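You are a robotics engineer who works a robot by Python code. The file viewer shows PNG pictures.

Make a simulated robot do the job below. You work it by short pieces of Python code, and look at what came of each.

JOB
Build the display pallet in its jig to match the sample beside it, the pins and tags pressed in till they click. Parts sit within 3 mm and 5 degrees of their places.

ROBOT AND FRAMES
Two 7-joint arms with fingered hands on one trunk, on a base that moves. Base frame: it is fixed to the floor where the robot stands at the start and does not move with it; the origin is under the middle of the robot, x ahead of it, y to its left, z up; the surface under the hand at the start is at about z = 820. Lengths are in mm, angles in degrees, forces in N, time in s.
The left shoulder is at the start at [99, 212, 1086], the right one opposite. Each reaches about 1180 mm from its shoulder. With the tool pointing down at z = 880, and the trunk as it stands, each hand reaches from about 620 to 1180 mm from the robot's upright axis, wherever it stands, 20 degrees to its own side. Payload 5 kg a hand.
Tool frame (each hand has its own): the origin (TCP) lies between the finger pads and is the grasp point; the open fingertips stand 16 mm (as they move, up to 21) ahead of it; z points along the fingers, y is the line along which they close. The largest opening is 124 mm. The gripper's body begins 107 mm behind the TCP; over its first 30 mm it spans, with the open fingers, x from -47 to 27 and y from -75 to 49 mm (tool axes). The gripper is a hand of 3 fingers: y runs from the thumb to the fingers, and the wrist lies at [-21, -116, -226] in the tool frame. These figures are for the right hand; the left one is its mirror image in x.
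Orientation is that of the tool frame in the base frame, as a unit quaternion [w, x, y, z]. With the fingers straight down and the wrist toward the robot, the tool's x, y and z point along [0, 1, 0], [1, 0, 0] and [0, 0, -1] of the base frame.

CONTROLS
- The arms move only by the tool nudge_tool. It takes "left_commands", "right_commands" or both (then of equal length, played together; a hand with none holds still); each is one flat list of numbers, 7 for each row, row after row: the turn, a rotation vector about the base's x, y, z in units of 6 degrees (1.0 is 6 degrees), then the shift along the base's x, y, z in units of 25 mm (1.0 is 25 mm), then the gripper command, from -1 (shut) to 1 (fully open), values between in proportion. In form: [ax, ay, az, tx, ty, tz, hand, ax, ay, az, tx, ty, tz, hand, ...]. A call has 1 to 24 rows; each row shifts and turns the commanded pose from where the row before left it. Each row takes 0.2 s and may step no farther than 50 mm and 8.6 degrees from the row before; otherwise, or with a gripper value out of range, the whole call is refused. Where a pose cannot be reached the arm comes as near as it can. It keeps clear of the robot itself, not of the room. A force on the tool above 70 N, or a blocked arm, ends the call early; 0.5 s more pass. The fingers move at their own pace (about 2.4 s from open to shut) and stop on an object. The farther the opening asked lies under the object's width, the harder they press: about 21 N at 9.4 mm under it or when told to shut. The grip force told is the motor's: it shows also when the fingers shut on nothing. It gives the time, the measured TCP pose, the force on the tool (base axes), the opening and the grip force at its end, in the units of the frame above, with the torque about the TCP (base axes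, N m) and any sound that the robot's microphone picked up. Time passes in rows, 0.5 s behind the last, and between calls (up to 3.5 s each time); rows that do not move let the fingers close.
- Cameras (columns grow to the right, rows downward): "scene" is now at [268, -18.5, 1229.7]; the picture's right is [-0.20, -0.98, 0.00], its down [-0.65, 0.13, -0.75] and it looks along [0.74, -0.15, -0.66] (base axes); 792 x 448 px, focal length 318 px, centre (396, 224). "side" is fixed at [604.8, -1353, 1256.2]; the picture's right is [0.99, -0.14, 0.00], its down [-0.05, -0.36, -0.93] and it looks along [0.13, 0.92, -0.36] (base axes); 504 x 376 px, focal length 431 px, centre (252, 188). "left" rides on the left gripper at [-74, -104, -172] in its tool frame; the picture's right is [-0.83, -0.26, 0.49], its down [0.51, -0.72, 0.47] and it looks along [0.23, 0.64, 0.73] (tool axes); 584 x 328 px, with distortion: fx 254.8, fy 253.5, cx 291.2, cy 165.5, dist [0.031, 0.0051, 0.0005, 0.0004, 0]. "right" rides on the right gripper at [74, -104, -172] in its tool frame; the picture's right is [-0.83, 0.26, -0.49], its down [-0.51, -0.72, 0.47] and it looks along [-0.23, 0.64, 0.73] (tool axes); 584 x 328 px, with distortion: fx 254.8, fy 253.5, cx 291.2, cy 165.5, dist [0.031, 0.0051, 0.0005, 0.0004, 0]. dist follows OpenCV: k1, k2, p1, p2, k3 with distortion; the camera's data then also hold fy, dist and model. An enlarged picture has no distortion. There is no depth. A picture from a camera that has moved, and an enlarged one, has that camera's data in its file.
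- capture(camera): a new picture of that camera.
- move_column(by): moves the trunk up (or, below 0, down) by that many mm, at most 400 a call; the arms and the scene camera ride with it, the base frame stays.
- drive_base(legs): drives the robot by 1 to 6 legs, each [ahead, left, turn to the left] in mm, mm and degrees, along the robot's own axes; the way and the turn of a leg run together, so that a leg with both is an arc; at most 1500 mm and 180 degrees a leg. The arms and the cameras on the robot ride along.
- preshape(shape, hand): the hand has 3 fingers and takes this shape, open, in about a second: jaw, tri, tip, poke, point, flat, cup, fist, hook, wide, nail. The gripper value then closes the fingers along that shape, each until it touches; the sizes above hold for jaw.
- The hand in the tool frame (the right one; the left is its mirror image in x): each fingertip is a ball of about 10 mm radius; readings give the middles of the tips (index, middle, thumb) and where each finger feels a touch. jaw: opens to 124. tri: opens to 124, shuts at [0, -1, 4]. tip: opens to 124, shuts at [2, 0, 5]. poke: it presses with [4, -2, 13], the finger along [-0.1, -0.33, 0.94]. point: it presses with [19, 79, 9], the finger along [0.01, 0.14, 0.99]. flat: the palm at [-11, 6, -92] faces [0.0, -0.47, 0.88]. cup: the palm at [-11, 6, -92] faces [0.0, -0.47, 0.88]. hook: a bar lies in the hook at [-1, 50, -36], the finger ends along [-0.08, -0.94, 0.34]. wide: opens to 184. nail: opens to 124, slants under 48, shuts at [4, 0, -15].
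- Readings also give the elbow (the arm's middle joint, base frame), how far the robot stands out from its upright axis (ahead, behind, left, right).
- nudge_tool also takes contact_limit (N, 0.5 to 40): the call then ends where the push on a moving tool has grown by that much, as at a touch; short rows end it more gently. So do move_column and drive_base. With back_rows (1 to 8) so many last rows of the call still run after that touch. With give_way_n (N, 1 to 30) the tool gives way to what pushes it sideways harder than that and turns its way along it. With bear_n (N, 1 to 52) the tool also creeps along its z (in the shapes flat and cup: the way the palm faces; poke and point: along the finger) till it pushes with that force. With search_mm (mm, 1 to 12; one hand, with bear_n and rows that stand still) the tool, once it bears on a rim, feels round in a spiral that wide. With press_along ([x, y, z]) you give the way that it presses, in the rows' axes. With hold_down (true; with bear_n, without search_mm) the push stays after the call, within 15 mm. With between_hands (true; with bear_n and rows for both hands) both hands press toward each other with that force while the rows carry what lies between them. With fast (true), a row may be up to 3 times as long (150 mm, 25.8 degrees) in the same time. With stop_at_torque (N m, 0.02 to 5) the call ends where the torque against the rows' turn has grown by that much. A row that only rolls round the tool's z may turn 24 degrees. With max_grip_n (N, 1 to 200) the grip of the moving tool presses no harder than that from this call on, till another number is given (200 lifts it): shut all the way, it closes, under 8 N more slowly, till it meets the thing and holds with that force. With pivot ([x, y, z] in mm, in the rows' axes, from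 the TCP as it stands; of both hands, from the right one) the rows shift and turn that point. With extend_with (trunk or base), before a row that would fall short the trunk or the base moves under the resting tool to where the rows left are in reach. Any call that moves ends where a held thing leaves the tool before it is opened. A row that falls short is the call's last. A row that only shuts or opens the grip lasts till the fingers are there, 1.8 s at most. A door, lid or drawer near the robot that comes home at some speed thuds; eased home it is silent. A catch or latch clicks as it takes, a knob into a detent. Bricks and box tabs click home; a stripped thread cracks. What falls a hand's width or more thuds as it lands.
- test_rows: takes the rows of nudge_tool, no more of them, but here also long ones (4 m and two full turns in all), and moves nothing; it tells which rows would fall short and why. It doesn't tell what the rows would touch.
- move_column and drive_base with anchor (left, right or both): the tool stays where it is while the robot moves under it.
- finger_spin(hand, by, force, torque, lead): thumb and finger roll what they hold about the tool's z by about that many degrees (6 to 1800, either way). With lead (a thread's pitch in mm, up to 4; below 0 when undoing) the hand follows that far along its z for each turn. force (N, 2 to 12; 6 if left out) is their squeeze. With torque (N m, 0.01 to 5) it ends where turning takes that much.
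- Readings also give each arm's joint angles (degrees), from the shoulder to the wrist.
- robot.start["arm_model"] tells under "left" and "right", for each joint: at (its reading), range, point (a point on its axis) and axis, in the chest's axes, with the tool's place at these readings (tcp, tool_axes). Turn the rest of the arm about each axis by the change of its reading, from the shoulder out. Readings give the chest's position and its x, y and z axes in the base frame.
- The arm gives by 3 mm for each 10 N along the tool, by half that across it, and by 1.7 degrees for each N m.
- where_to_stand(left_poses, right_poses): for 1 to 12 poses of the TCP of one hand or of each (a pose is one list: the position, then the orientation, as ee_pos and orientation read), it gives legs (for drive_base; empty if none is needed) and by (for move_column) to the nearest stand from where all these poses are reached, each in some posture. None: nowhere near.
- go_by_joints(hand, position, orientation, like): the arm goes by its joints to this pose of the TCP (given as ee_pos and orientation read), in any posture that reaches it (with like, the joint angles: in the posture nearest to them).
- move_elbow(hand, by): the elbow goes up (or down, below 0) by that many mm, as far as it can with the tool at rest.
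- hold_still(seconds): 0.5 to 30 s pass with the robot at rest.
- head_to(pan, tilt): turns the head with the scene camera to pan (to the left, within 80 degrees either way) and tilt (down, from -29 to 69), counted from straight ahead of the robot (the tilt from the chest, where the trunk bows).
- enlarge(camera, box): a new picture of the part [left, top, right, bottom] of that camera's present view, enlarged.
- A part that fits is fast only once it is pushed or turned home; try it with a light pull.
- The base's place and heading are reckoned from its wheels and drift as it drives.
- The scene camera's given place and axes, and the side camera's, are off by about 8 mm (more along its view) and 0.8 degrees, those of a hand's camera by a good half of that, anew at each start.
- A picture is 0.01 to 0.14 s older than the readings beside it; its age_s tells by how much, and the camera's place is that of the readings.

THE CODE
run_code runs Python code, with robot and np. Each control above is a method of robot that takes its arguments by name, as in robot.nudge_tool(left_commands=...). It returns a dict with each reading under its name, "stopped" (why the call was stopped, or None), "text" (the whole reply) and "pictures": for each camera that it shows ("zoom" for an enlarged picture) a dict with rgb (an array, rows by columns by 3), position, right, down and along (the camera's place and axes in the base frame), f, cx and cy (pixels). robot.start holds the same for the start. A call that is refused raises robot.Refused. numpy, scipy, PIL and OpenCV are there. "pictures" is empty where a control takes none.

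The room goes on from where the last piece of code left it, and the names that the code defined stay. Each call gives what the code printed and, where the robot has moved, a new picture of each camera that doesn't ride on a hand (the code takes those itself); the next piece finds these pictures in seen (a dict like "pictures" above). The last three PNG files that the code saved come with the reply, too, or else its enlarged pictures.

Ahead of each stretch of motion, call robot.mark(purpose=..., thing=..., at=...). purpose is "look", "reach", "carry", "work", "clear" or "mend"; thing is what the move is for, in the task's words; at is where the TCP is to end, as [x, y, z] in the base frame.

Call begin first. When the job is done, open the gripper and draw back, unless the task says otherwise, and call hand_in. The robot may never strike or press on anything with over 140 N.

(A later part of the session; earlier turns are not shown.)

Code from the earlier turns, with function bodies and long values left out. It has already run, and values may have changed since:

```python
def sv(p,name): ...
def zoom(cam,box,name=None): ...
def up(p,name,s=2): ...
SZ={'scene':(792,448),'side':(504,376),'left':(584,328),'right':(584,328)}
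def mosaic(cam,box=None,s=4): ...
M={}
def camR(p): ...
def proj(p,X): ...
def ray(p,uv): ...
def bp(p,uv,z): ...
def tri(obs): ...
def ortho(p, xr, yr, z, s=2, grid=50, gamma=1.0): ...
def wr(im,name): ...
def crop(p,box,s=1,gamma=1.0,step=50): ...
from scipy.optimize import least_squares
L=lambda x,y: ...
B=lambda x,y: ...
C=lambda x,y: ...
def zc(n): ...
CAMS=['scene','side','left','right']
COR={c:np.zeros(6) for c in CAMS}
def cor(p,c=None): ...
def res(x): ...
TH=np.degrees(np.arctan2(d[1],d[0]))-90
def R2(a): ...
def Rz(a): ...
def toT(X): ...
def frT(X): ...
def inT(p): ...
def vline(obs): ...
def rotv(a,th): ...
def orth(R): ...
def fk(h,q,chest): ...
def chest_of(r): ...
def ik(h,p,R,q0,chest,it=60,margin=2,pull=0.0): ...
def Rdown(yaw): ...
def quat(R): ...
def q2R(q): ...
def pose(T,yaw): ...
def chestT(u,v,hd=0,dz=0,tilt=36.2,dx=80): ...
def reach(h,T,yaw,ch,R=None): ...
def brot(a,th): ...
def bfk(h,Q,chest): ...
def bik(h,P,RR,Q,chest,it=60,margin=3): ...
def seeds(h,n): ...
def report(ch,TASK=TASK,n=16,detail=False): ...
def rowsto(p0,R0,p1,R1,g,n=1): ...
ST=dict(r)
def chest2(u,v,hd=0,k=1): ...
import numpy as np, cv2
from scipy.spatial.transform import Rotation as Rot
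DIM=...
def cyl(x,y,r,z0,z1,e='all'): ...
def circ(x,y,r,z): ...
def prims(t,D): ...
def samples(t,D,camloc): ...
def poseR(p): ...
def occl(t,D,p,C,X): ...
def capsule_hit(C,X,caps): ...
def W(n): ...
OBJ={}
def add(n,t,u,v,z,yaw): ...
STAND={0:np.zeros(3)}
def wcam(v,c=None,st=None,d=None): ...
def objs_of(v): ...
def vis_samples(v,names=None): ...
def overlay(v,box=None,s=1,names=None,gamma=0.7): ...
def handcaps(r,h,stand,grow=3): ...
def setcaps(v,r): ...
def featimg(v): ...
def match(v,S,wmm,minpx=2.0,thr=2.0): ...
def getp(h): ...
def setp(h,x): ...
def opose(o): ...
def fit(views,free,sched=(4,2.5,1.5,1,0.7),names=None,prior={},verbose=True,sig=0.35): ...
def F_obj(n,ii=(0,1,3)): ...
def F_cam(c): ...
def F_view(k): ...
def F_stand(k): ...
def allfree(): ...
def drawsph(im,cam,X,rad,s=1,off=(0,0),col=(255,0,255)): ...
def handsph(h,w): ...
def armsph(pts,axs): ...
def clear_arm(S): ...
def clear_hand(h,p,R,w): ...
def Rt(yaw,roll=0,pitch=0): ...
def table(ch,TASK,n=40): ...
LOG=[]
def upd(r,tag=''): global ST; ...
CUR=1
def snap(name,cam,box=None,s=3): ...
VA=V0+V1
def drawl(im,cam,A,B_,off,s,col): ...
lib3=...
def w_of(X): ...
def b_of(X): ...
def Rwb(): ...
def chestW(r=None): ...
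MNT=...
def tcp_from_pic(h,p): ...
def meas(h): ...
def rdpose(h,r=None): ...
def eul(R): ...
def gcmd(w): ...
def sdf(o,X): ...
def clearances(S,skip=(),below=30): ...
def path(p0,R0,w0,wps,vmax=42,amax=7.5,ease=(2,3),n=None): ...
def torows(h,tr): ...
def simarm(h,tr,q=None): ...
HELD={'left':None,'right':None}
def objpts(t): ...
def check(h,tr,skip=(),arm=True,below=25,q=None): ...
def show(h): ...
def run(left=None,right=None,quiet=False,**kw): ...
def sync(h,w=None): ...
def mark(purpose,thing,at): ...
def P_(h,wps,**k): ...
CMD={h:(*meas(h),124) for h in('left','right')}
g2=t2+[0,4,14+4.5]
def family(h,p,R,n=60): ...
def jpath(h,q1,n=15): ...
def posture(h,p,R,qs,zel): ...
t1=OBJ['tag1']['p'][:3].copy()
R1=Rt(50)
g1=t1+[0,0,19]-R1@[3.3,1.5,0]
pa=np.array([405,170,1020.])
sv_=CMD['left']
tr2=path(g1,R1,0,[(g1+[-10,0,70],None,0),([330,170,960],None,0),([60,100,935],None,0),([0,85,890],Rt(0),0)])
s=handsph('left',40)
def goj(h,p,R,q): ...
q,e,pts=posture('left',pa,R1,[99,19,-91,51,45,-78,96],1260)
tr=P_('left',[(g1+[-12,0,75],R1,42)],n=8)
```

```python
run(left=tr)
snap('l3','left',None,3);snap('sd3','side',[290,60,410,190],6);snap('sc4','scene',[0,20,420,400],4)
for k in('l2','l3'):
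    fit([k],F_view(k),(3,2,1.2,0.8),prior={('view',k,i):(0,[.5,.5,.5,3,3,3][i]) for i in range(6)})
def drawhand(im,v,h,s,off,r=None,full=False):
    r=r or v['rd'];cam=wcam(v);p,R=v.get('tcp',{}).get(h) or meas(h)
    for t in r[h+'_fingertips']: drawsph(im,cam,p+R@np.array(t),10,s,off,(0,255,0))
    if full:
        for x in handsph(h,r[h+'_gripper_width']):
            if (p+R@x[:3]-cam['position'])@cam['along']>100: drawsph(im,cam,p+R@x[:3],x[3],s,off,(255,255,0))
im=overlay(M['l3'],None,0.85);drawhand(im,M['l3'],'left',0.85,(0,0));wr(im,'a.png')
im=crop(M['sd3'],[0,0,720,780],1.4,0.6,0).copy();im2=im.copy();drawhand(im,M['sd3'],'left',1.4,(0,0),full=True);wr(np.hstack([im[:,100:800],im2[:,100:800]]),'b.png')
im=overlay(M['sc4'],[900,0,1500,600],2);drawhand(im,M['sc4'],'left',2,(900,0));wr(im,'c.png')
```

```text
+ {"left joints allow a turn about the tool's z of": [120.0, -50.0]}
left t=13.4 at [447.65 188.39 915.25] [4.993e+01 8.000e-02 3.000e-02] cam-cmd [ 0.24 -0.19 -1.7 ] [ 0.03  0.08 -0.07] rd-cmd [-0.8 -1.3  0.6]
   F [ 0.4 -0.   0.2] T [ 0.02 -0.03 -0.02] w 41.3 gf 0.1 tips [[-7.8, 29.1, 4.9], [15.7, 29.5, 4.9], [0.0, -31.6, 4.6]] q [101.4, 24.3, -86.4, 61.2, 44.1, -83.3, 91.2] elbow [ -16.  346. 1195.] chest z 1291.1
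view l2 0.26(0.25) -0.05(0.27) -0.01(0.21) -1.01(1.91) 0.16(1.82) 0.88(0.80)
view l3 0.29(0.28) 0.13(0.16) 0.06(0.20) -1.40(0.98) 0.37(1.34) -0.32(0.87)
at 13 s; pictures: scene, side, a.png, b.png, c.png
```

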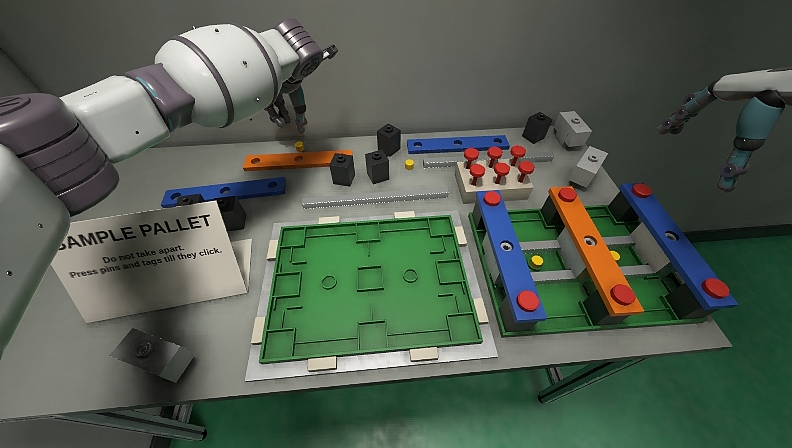

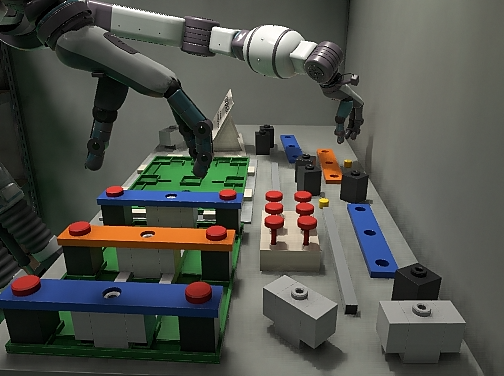

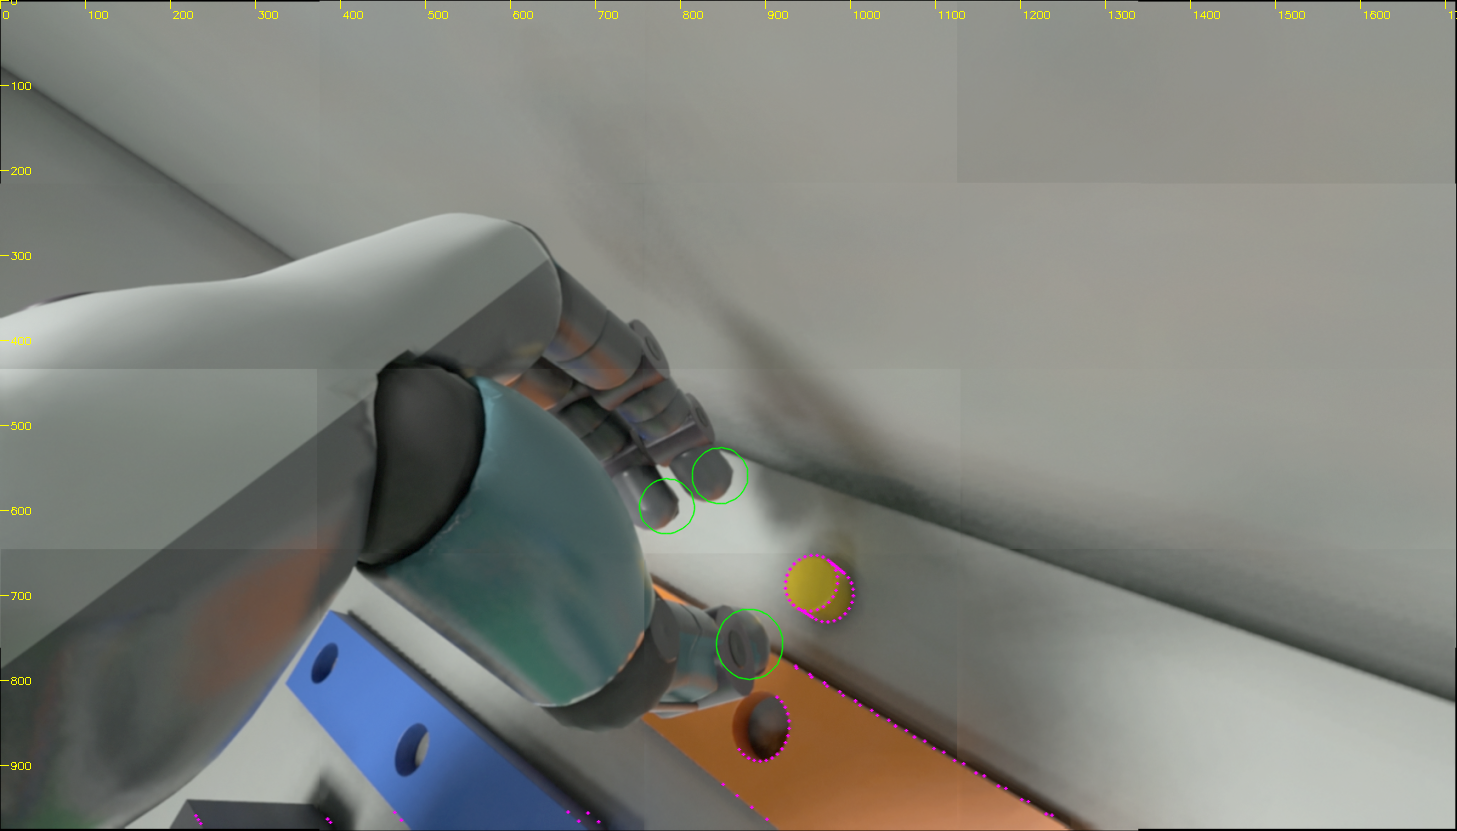

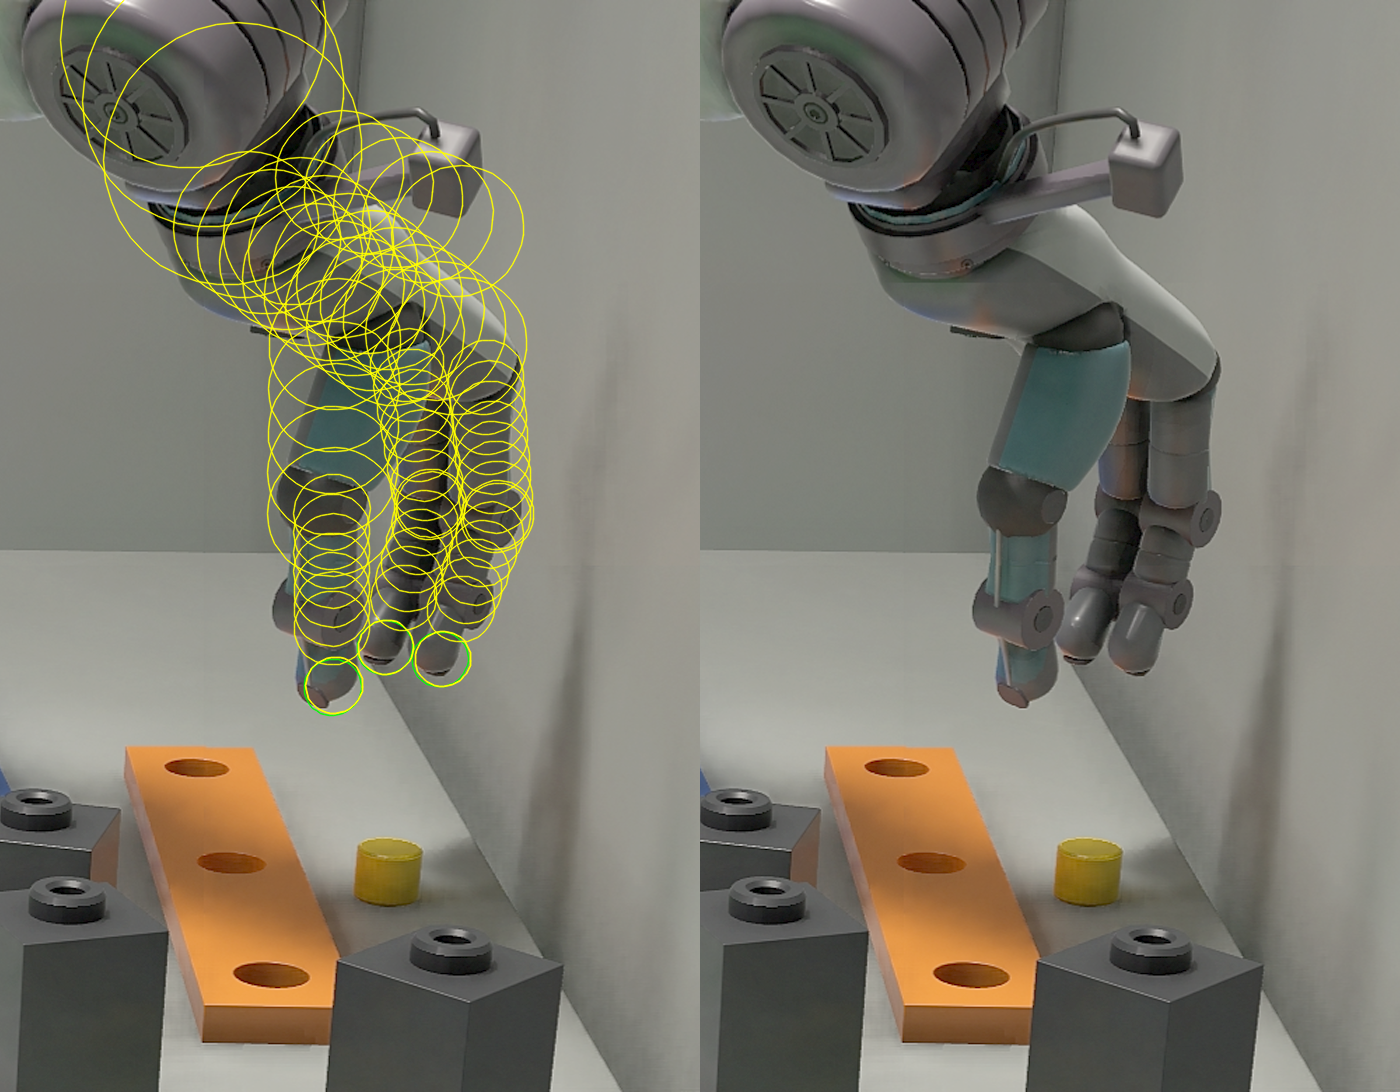

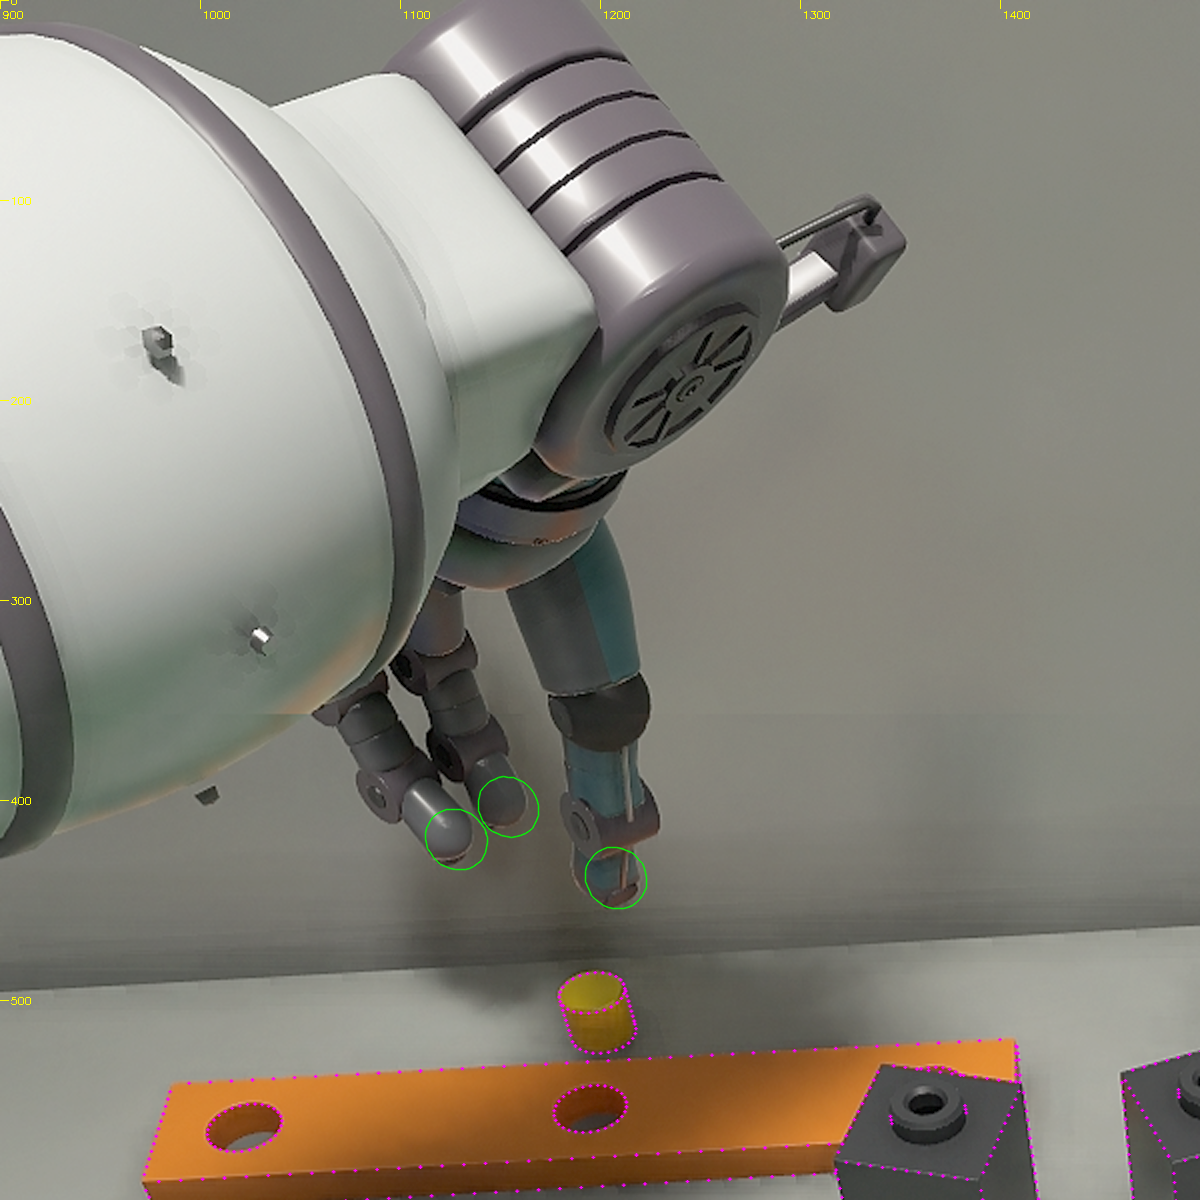

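```python
def tipfit(h,views,off0=np.zeros(3),rad=(8.2,8.2,9.8),fn='a.png',which={}):
    p,R=meas(h);tips=np.array(ST[h+'_fingertips']);off=np.array(off0,float);rad=np.array(rad,float)
    def sil(cam,j,off,rr):
        X=p+R@(tips[j]+off);d=X-cam['position'];Ld=np.linalg.norm(d);d/=Ld
        ax=R@np.array([0,-0.6 if j<2 else 0.25,0.8]);a=ax-d*(ax@d);a/=np.linalg.norm(a);b=np.cross(d,a);th=np.linspace(-1.7,1.7,30)
        N=np.outer(np.cos(th),a)+np.outer(np.sin(th),b);return X+rr*N,np.cross(d,N)
    for w in(2.5,2,1.5,1,0.8):
        A=[];e=[]
        for k in views:
            v=M[k];cam=wcam(v)
            for j in which.get(k,(0,1,2)):
                P,T=sil(cam,j,off,rad[j]);uv=proj(cam,P);t=proj(cam,P+.1*T)-uv;t/=np.linalg.norm(t,axis=1)[:,None];n=np.c_[-t[:,1],t[:,0]];sc=cam['f']/((P-cam['position'])@cam['along'])
                ok,o,wt=match(v,dict(uv=uv,n=n,t=t,scale=sc),w)
                J=np.zeros((len(P),5))
                for i in range(3): J[:,i]=((proj(cam,sil(cam,j,off+np.eye(3)[i]*.01,rad[j])[0])-uv)*n).sum(1)/.01
                J[:,3 if j<2 else 4]=((proj(cam,sil(cam,j,off,rad[j]+.01)[0])-uv)*n).sum(1)/.01
                A.append((J/sc[:,None])[ok]);e.append((o/sc)[ok])
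        A=np.concatenate(A);e=np.concatenate(e);x=least_squares(lambda x:np.r_[A@x-e,0.5*x[3:]],np.zeros(5),loss='cauchy',f_scale=w/3).x
        off+=x[:3];rad+=x[[3,3,4]]
    print('tip offset (tool)',off.round(2),'world',(R@off).round(2),'rad',rad.round(2))
    ims=[]
    for k in views:
        v=M[k];cam=wcam(v);c=proj(cam,p+R@[0,0,5]);s_=cam['f']/((p-cam['position'])@cam['along']);hw=int(55*s_);bx=[int(c[0]-hw),int(c[1]-hw),int(c[0]+hw),int(c[1]+hw)];bx=[max(0,x) for x in bx];s=500/(2*hw)
        im=crop(v,bx,s,0.6,0).copy()
        for j in range(3): drawsph(im,cam,p+R@(tips[j]+off),rad[j],s,bx[:2],(0,255,0))
        ims.append(cv2.copyMakeBorder(im,0,510-im.shape[0],0,510-im.shape[1],0))
    wr(np.hstack(ims),fn);return off
for k in('l2','l3'): M[k]['d'][:]=0
VB=VA+['l2','l3','sc4','sd3']
fr=allfree()+F_obj('sT1',(2,))+F_obj('sT2',(2,))+[('dim','zt')]+sum([F_cam(c) for c in CAMS],[])+sum([F_view(k) for k in VB if M[k]['cam']!='side'],[])+F_stand(1)
st=fit(VB,fr,(1.5,0.8),verbose=False);print(COR,STAND,DIM['zt'],OBJ['tag1']['p'],OBJ['tray']['p']);print({k:M[k]['d'].round(2) for k in VB})
off=tipfit('left',['l3','sc4','sd3'],[2.5,0,-2],which={'l3':(0,1)})
```

```text
{'scene': array([ 0.01943773,  0.01348102, -0.02568622, -8.72328499, -0.52941904,
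       -3.4715677 ]), 'side': array([-0.85755467,  0.03770598, -0.11164134,  3.36916625, -6.85174365,
       -2.20521301]), 'left': array([-0.02715007, -0.12515353,  0.21055702,  1.88549874,  0.16736129,
       -2.94866482]), 'right': array([-0.0324318 ,  0.34692346,  0.18615848,  2.62005983,  3.2157792 ,
        6.17997942])} {0: array([0., 0., 0.]), 1: array([ 1.24481901, -2.1050455 , -0.07072602])} 822.7323153491872 [458.50957304 190.71420489 822.73231535   0.           0.
   0.        ] [ 6.66807568e-01 -6.67168347e-01  8.34349279e+02  2.54602116e-01
  0.00000000e+00  0.00000000e+00]
{'sc0': array([-0.  , -0.01,  0.  , -0.05, -0.26,  0.3 ]), 'sc1': array([-0.  , -0.01,  0.01, -0.14,  0.15, -0.17]), 'sc2': array([-0.  , -0.02,  0.01, -0.02,  0.05, -0.1 ]), 'side0': array([0., 0., 0., 0., 0., 0.]), 'r0': array([ 0.06,  0.01, -0.01,  0.01,  0.11, -0.54]), 'l0': array([-0.05, -0.01,  0.  ,  0.19, -0.23, -0.13]), 'sc3': array([ 0.  ,  0.02, -0.01,  0.04, -0.03, -0.02]), 'l1': array([-0.03, -0.01, -0.02,  0.14,  0.45, -0.15]), 'r1': array([-0.07,  0.02,  0.02,  0.19,  0.13,  0.69]), 'l2': array([ 0.06, -0.02,  0.  , -0.22, -0.4 ,  0.16]), 'l3': array([0.01, 0.04, 0.03, 0.03, 0.19, 0.05]), 'sc4': array([ 0.01,  0.02, -0.01, -0.02,  0.08, -0.04]), 'sd3': array([0., 0., 0., 0., 0., 0.])}
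tip offset (tool) [ 1.61 -0.47 -3.69] world [-1.53  0.68  3.69] rad [ 9.06  9.06 11.02]
at 13 s; pictures: a.png
```

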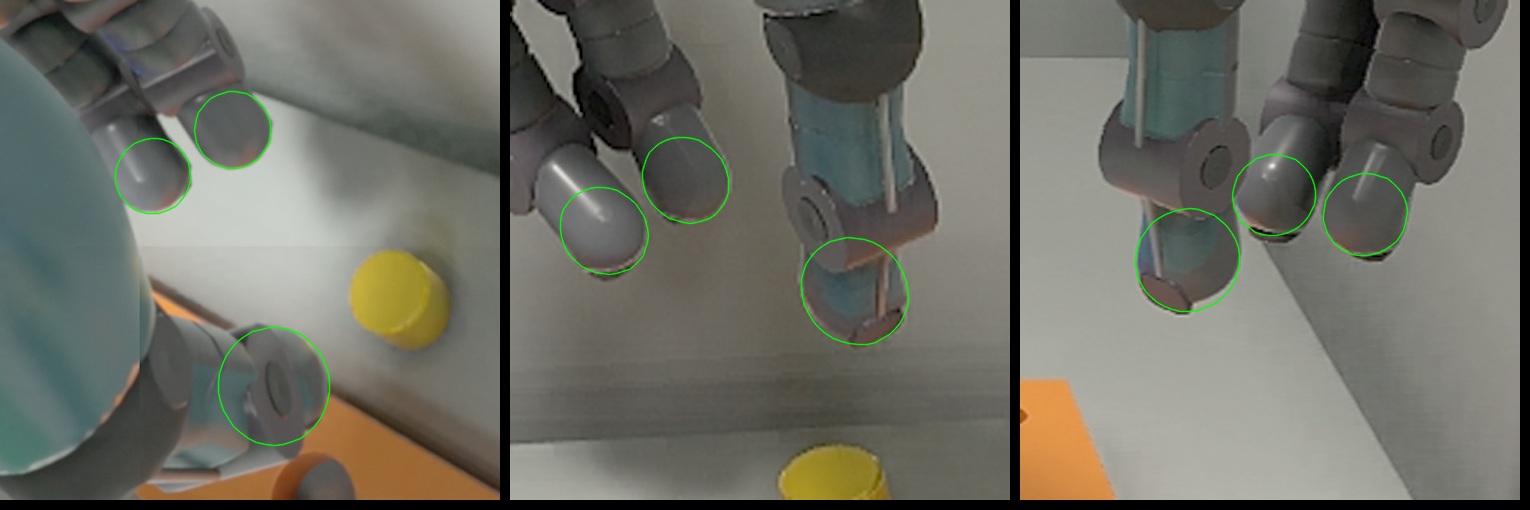

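```python
MNT['left']=(MNT['left'][0]-off,MNT['left'][1]);sync('left')
lib3=lib3
_hs=handsph
def handsph(h,w):
    S=_hs(h,w).copy();return S
t1=OBJ['tag1']['p'][:3].copy()
g1=t1+[0,0,13.5+4.8]-R1@[3.9,1.4,0]
tr=P_('left',[(g1+[0,0,25],R1,40),(g1,R1,40)],vmax=25,ease=(1,3))
check('left',tr,arm=False)
run(left=tr)
```

```text
left 6 rows; hand {'wall': 2.6, 'table': 3.3, 'orange': 5.8, 'tag1': 9.2} end width 40
  test: every row is in reach
  + {"left joints allow a turn about the tool's z of": [110.0, -30.0]}
left t=14.9 at [460.19 187.08 842.19] [4.991e+01 1.000e-01 2.000e-02] cam-cmd [-0.4  -0.06  1.16] [ 0.05  0.09 -0.09] rd-cmd [ 0.9 -1.1 -2.9]
   F [-0.2  0.7  0.9] T [-0.02 -0.01  0.03] w 40.5 gf 0.1 tips [[-7.8, 29.1, 4.9], [15.7, 29.5, 4.9], [-0.2, -31.1, 3.9]] q [97.2, 19.9, -87.5, 51.6, 42.0, -76.2, 91.0] elbow [ -13.  313. 1159.] chest z 1291.6
at 15 s; pictures: scene, side
```

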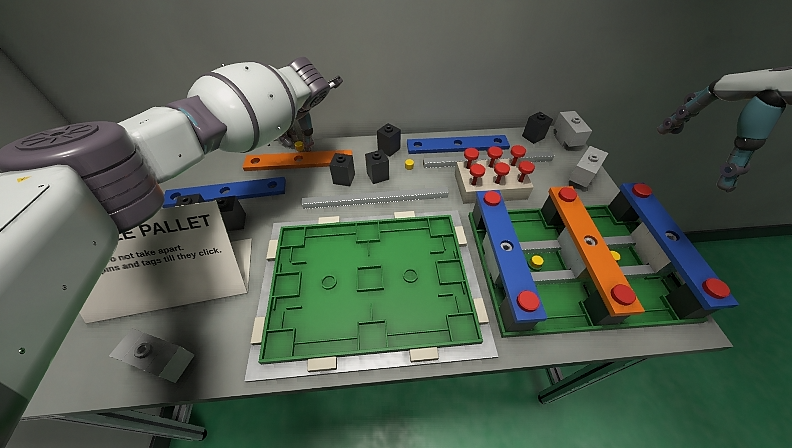

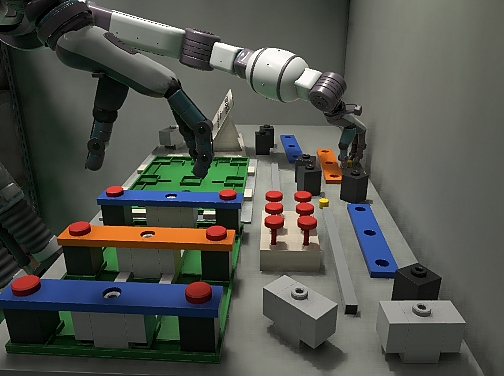

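```python
snap('l4','left',[150,120,584,328],3);snap('sd4','side',[305,120,389,182],6);snap('sc5','scene',[240,100,372,175],6)
o_=tipfit('left',['l4','sc5','sd4'],[0,0,0],rad=(9,9,11),which={'l4':(0,1),'sc5':(2,)})
fit(['l4'],F_view('l4'),(2,1.2,0.8),prior={('view','l4',i):(0,[.03,.03,.03,3,3,3][i]) for i in range(6)})
wr(overlay(M['l4'],None,1),'b.png')
```

```text
tip offset (tool) [0.13 1.76 0.2 ] world [ 1.04  1.43 -0.2 ] rad [ 9.68  9.68 11.52]
view l4 0.00(0.03) 0.00(0.03) 0.00(0.03) 0.99(0.39) -1.90(0.46) -5.28(0.98)
at 15 s; pictures: a.png, b.png
```

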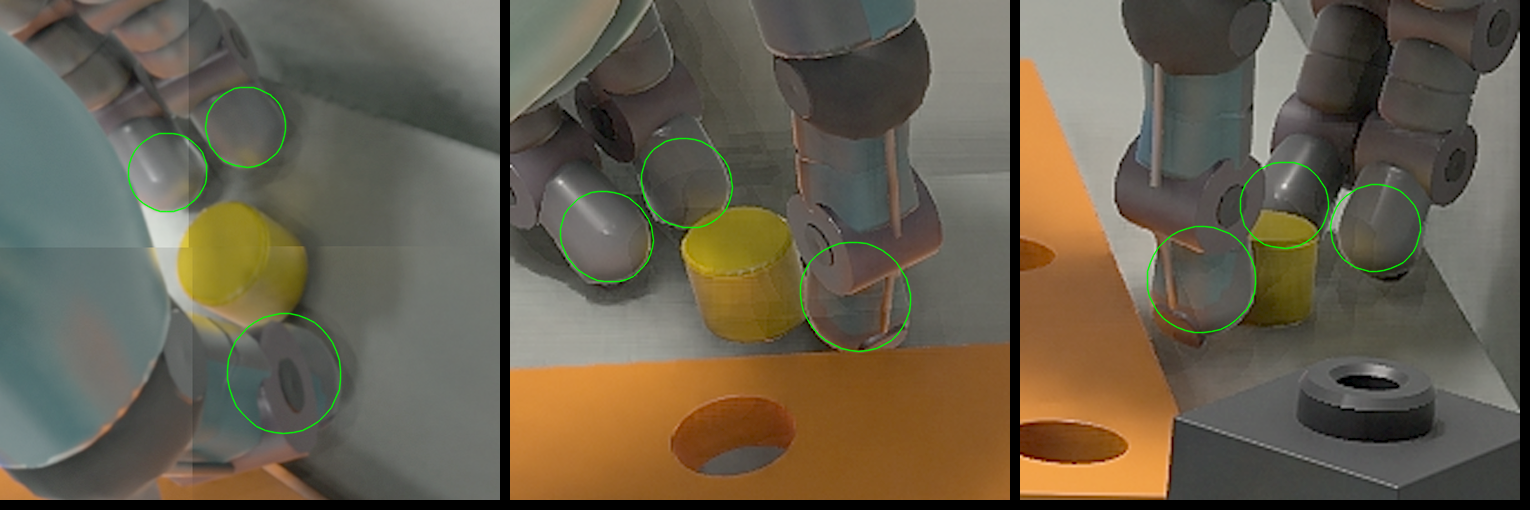

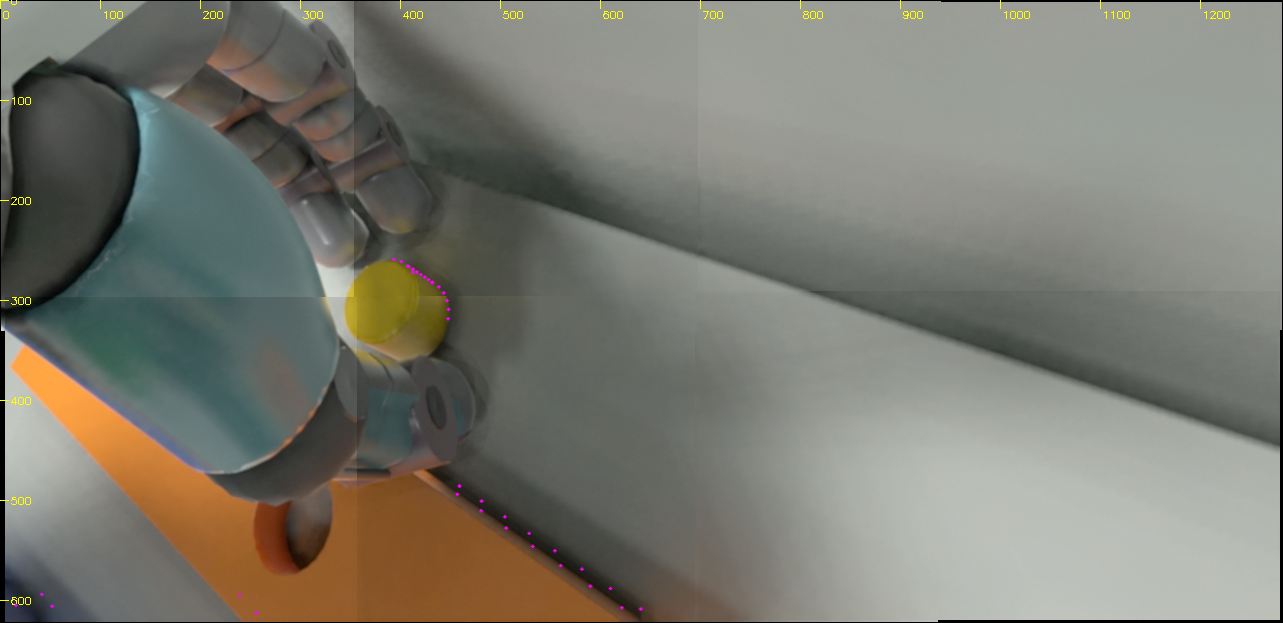

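```python
M['l4']['d'][:]=0
def hold(h,w=None,n=1): p,R,w0=CMD[h];return [(p,R,w0 if w is None else w)]*n
run(left=hold('left',0),max_grip_n=12)
snap('l5','left',[200,140,395,250],3);snap('sd5','side',[305,120,389,182],6);snap('sc6','scene',[240,100,372,175],6)
wr(np.hstack([cv2.resize(crop(M[k],b,1,0.6,0),(500,500),interpolation=cv2.INTER_CUBIC) for k,b in(('l5',[180,100,480,400]),('sd5',[160,130,360,330]),('sc6',[260,150,460,350]))]),'a.png')
```

```text
+ {'left_mean force': [-0.1, 0.18, 0.35], 'left_touch': [[-4.2, 8.9, 5.2], [10.9, 9.9, 4.4], [2.2, -12.1, 2.5]], 'right_mean force': [-0.22, 0.11, 0.04], "left joints allow a turn about the tool's z of": [110.0, -30.0]}
left t=16.4 at [460.18 187.   842.25] [4.991e+01 6.000e-02 1.000e-02] cam-cmd [-0.42 -0.14  1.22] [ 0.03  0.06 -0.09] rd-cmd [ 0.9 -1.1 -2.8]
   F [-0.6 -0.   0.6] T [-0.01  0.04 -0.02] w 16.0 gf 10.4 tips [[-9.4, 15.5, 5.2], [14.9, 16.6, 5.3], [-1.0, -18.7, 3.2]] q [97.2, 20.0, -87.5, 51.6, 42.0, -76.2, 91.0] elbow [ -13.  313. 1159.] chest z 1291.6
at 16 s; pictures: scene, side, a.png
```

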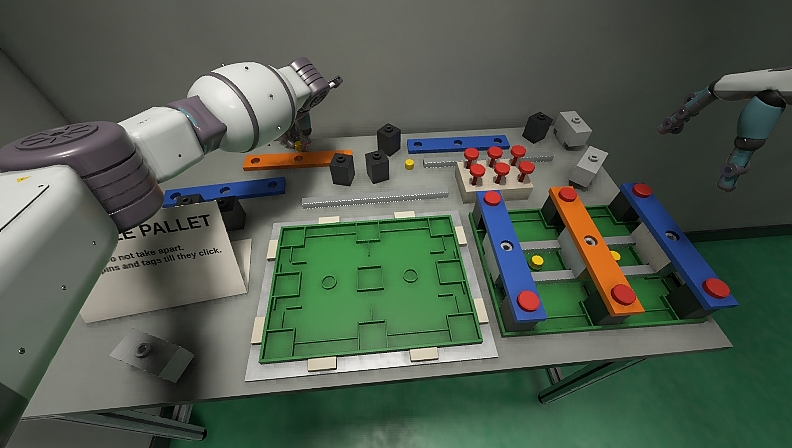

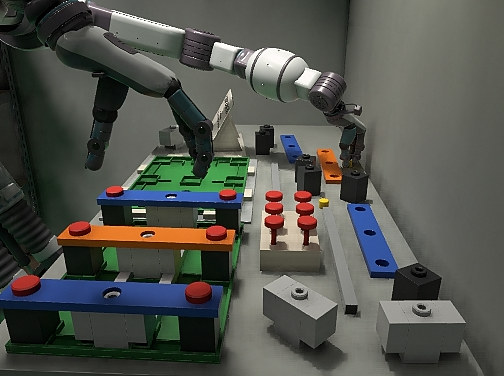

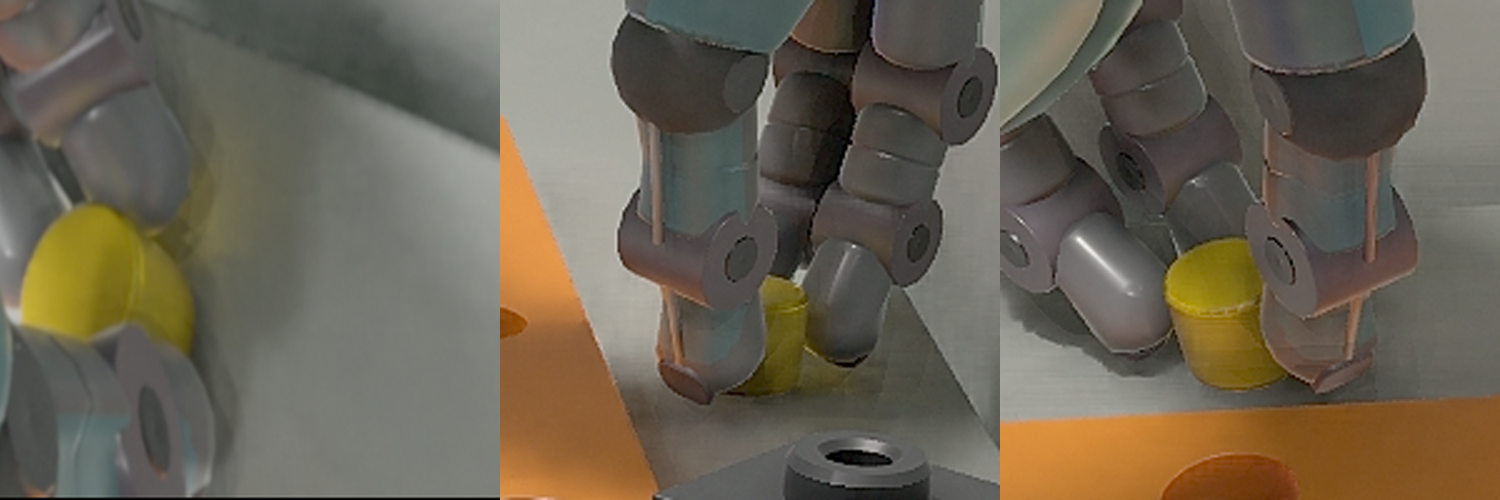

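```python
def attach(h,n,xy=None):
    p,R=meas(h);o=OBJ[n];o['on']=False;o['held']=True
    H=dict(n=n,p=R.T@(o['p'][:3]-p),R=R.T@poseR(o['p']))
    if xy is not None: H['p'][:2]=xy
    HELD[h]=H;print('held',n,H['p'].round(2));freeze_views(n);setheld(h)
def freeze_views(n):
    for v in M.values():
        v.setdefault('objs',{})
        if n not in v['objs']: o=OBJ[n];v['objs'][n]=dict(t=o['t'],p=o['p'].copy())
def R2pose(p,R): y,pt,rl=Rot.from_matrix(R).as_euler('ZYX',degrees=True);return np.r_[p,y,rl,pt]
def setheld(h):
    H=HELD[h];p,R=meas(h);OBJ[H['n']]['p']=R2pose(p+R@H['p'],R@H['R'])
def tcp_for(h,X,R): return np.array(X,float)-R@HELD[h]['p']
def trayP(u,v,z=0): o=OBJ['tray']['p'];return o[:3]+Rz(o[3])@[u,v,z]
def circ3(T):
    T=np.array(T)[:,:2];A=2*(T[1:]-T[0]);c=np.linalg.solve(A,(T[1:]**2).sum(1)-T[0]@T[0]);return c,np.linalg.norm(T[0]-c)
print(circ3(ST['left_touch']))
attach('left','tag1',circ3(ST['left_touch'])[0])
Rb=Rt(-20);hv=tcp_for('left',trayP(0,85,6+12),Rb)
p0=CMD['left'][0]
tr=P_('left',[(p0+[-3,0,30],R1,0),(p0+[-70,-10,100],None,0),([150,125,940],None,0),(hv+[8,2,35],Rb,0),(hv,Rb,0)])
check('left',tr,skip=('tag1',))
```

```text
(array([ 3.97800618, -0.08289335]), np.float64(12.147928141347036))
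held tag1 [ 3.98 -0.08 19.52]
left 17 rows; hand {'wall': 6.4, 'table': 6.6, 'orange': 13.7, 'tray': 17.2} end width 16
  held {'table': 2.0, 'tray': 12.0, 'orange': 18.6}
  arm {} err 0.1 q [ 91.  57. -97. 137.  28. -67.  72.] elbow [-191.  568. 1174.]
  other arm 578
  test: every row is in reach
at 16 s; pictures: scene, side
```

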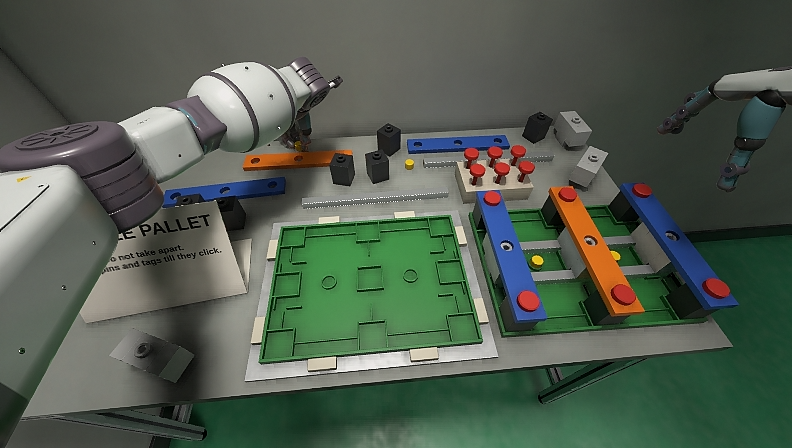

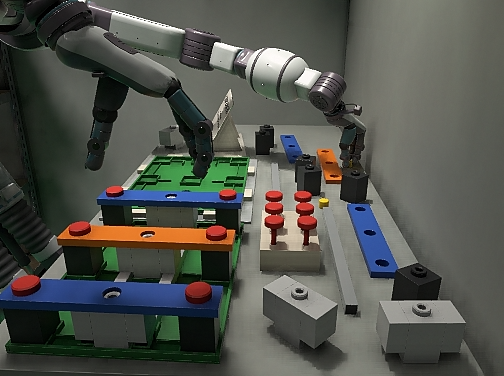

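```python
mark('carry','tag',tcp_for('left',trayP(0,85,0),Rb))
run(left=tr);setheld('left')
def handcaps(r,h,stand,grow=0.8):
    if r is ST: p,R=meas(h)
    else:
        st=STAND[stand];p=Rz(st[2])@toT(r[h+'_ee_pos'])+[st[0],st[1],0];R=Rz(st[2]-TH)@q2R(r[h+'_orientation'])
    sx=1 if h=='right' else -1
    ti,tm,tt=[np.array(t,float) for t in r[h+'_fingertips']];C=[]
    for t,kx in((ti,13*sx),(tm,-18*sx)):
        o=(t[1]-10)/61
        dip=t+[0,13-6*o,-14-3*o];pip=np.array([(t[0]+kx)/2,42+34*o,-39-10*o]);mcp=np.array([kx,33,-99.])
        C+=[(t,dip,9),(dip-[4,0,0],dip+[4,0,0],10),(dip,pip,10.5),(pip,mcp,13)]
    o=(-tt[1]-11)/61
    ip=tt+[0,-11+16*o,-21];mcp=np.array([1*sx,-36-21*o,-60.]);base=np.array([3*sx,-47,-112.])
    C+=[(tt,ip,11),(ip-[6,0,0],ip+[6,0,0],12),(ip,mcp,13),(mcp*0.8+base*0.2,base,17),(mcp*0.45+base*0.55+[3*sx,3,0],base,20)]
    for x in(5,-20):C.append((np.array([x*sx,25,-108.]),np.array([x*sx*0.8-8*sx,-70,-160.]),24))
    C+=[(np.array([-21*sx,-82,-180.]),np.array([-21*sx,-116,-226.]),42),(np.array([76*sx,-112,-182.]),np.array([20*sx,-100,-185.]),16)]
    out=[(p+R@a,p+R@b,rad+grow) for a,b,rad in C]
    st=STAND[stand];Rs=Rz(st[2]);w=lambda X:Rs@toT(X)+[st[0],st[1],0]
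    _,_,pts,axs=fk(h,r[h+'_joint angles'],chest_of(r))
    out+=[(w(pts[5]-35*axs[5]),w(pts[5]+35*axs[5]),47),(w(pts[5]),w(pts[3]),55),(w(0.55*pts[5]+0.45*pts[4]),w(0.35*pts[5]+0.65*pts[4]),82),(w(pts[3]),w(pts[1]),70)]
    return out
def boxat(cam,X,mm):
    p=robot.capture(camera=cam)['pictures'][cam];p=dict(p);p.update(cam=cam,stand=CUR if cam!='side' else 0,d=np.zeros(6));c=wcam(p)
    X=np.atleast_2d(X);uv=proj(c,X);r_=mm*c['f']/((X-c['position'])@c['along'])
    W_,H_=SZ[cam];return [max(0,(uv[:,0]-r_).min()),max(0,(uv[:,1]-r_).min()),min(W_,(uv[:,0]+r_).max()),min(H_,(uv[:,1]+r_).max())]
def panel(views,X,mm,fn='a.png',names=None,size=500,raw=False,gamma=0.6):
    ims=[]
    for k in views:
        v=M[k];cam=wcam(v);c=proj(cam,X);hw=mm*cam['f']/((X-cam['position'])@cam['along']);H_,W_=v['rgb'].shape[:2]
        bx=[int(max(0,c[0]-hw)),int(max(0,c[1]-hw)),int(min(W_,c[0]+hw)),int(min(H_,c[1]+hw))];s=size/(2*hw+2)
        if bx[2]-bx[0]<5 or bx[3]-bx[1]<5: continue
        im=crop(v,bx,s,gamma,0) if raw else overlay(v,bx,s,names,gamma)
        ims.append(cv2.copyMakeBorder(im,0,size+4-im.shape[0],0,size+4-im.shape[1],0))
    wr(np.hstack(ims),fn)
X=trayP(0,85,15)
snap('l6','left',None,3);snap('sc7','scene',boxat('scene',X,110),6);snap('sd6','side',boxat('side',X,110),6)
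panel(['l6','sc7','sd6'],X,50);wr(overlay(M['l6'],None,0.85),'b.png')
```

```text
+ {'left_touch': [[-4.8, 10.3, 4.4], [10.9, 11.4, 4.5], [2.1, -10.2, 2.9]], "left joints allow a turn about the tool's z of": [240.0, -90.0]}
left t=20.3 at [  1.16  83.3  872.17] [-19.93   0.04   0.26] cam-cmd [2.15 2.74 0.3 ] [0.13 0.23 0.07] rd-cmd [ 1.7  0.  -2.4]
   F [-0.  -0.5  0. ] T [ 0.04 -0.02  0.  ] w 16.0 gf 12.0 tips [[-7.9, 15.8, 5.2], [14.9, 16.6, 5.3], [0.5, -18.1, 2.9]] q [92.4, 57.2, -98.1, 136.9, 28.1, -66.9, 72.8] elbow [-186.  567. 1178.] chest z 1292.1
at 20 s; pictures: scene, side, a.png, b.png
```

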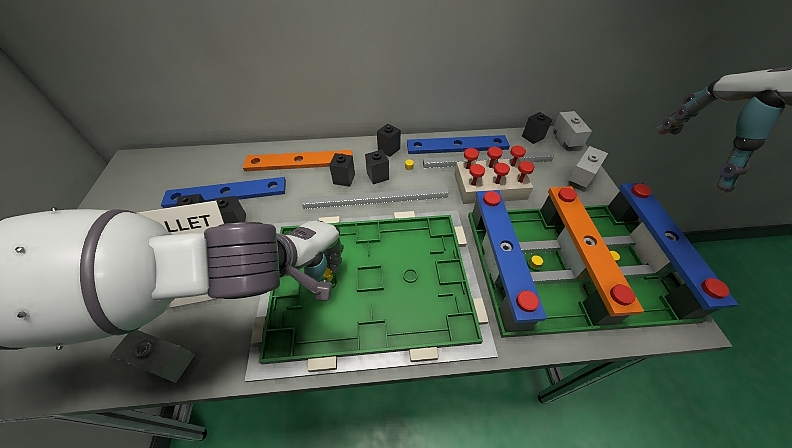

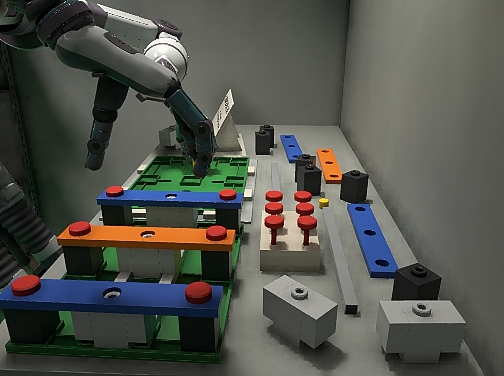

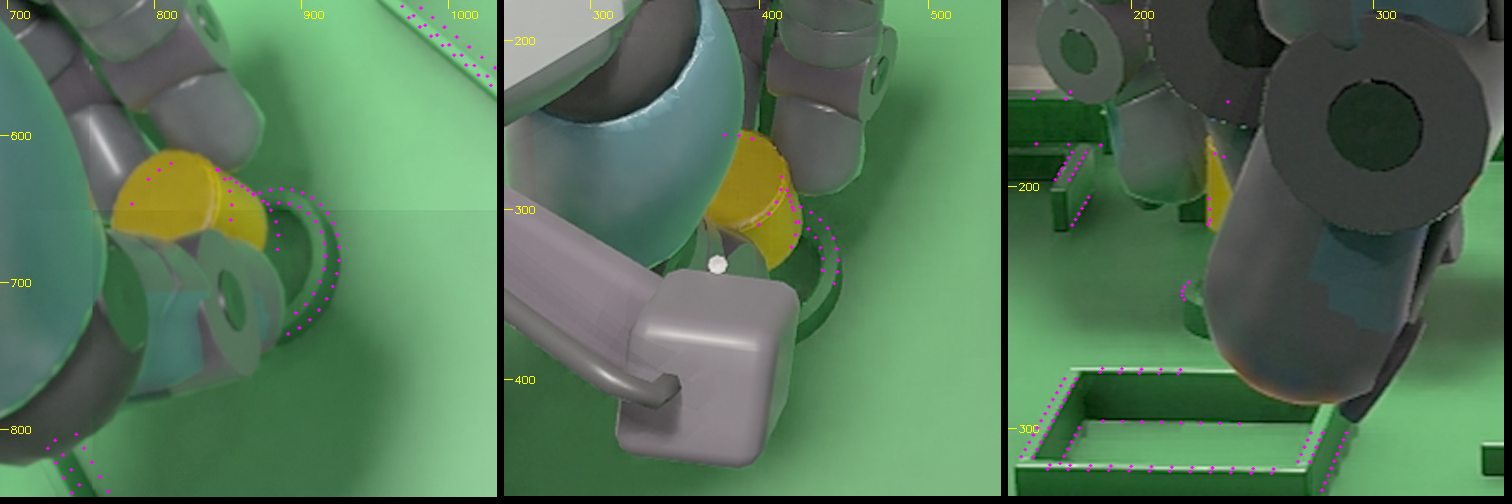

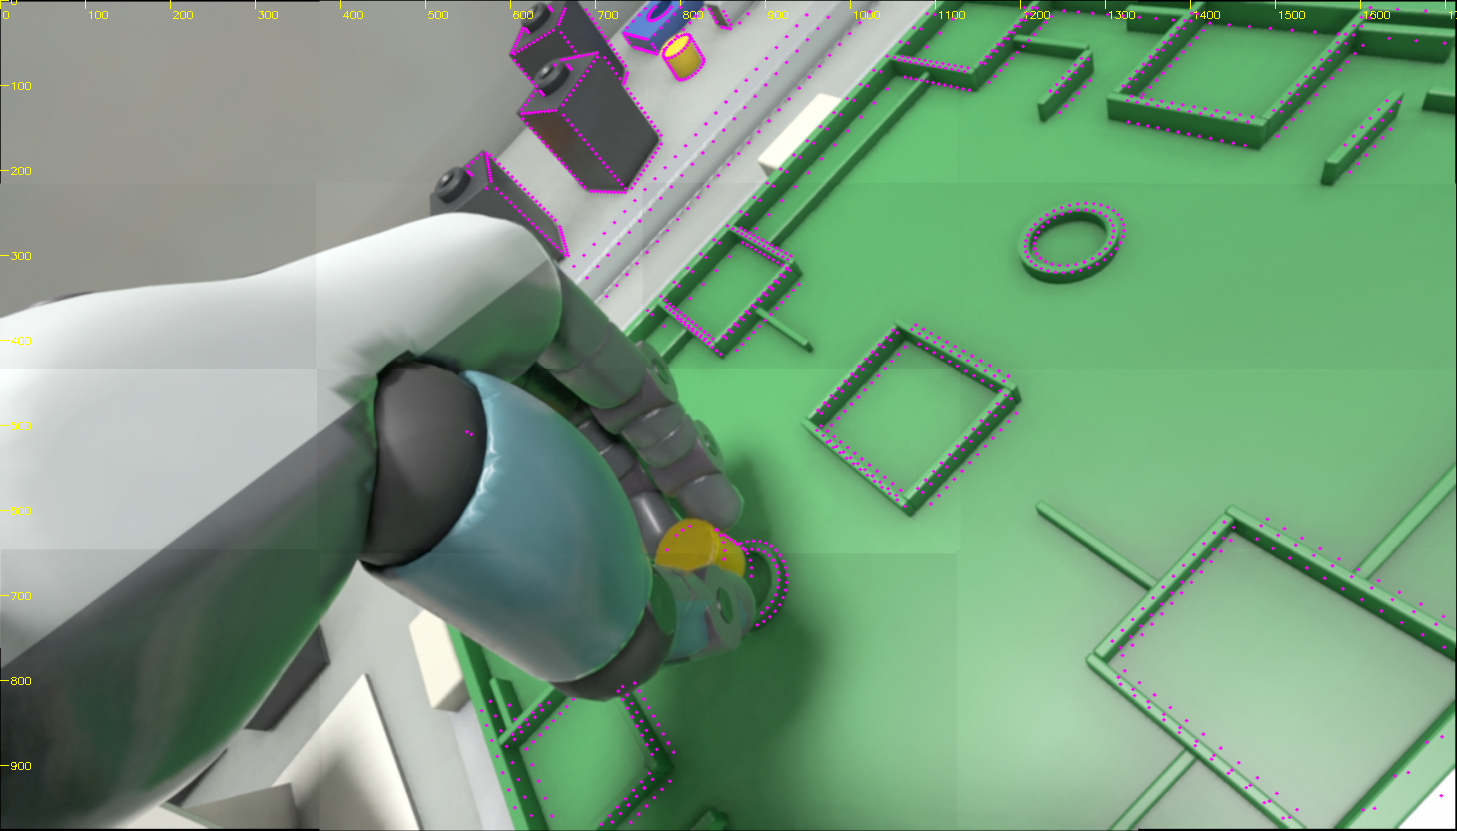

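```python
def locview(k,sched=(3,2,1.2,0.8,0.6),verbose=True):
    O=objs_of(M[k]);nm=[n for n in O if not O[n].get('held')]
    st=fit([k],F_view(k),sched,names=nm,prior={('view',k,i):(0,[.3,.3,.3,2,2,2][i]) for i in range(6)},verbose=False)
    if verbose: print(k,M[k]['d'].round(2),'world shift',(wcam(M[k])['position']-wcam(M[k],d=np.zeros(6))['position']).round(2),{n[1]:(v[0],round(v[2],2)) for n,v in st.items() if v[0]>20})
locview('l6');locview('sc7')
OBJ['tag1']['p'][:2]+=Rt(-20)[:2,:2]@[0,1.6]
def fitheld(n,views,ii=range(6),sched=(2.5,1.5,1,0.7,0.5),sig=(3,3,3,5,4,4)):
    fr=F_obj(n,ii);st=fit(views,fr,sched,names=[n],prior={h:(getp(h),sig[h[2]]) for h in fr});print({k[0]:(v[0],v[1],round(v[2],2)) for k,v in st.items()})
fitheld('tag1',['l6','sc7','sd6'],(0,1,2,4,5))
print('target',trayP(0,85,0))
panel(['l6','sc7','sd6'],trayP(0,85,25),28);wr(overlay(M['l6'],None,0.85),'b.png')
```

```text
l6 [-0.01 -0.04 -0.15  2.59 -0.08  0.1 ] world shift [-1.26 -1.85 -1.31] {'tray': (799, 0.14), 'B3': (64, 0.11), 'B4': (113, 0.31), 'B5': (62, 0.19), 'blue2': (63, 0.27), 'rail1': (67, 0.45), 'tag2': (50, 0.23)}
sc7 [-0.03 -0.01  0.    0.28 -0.3   0.1 ] world shift [ 0.27 -0.3   0.1 ] {'tray': (413, 0.09)}
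obj tag1 2.09(0.37) 85.19(0.24) 854.59(0.58) -2.80(1.44) -0.63(1.30)
{'l6': (21, 22, 0.09), 'sc7': (16, 18, 0.13), 'sd6': (8, 8, 0.17)}
target [2.89098969e-01 8.43319925e+01 8.34349279e+02]
at 20 s; pictures: a.png, b.png
```

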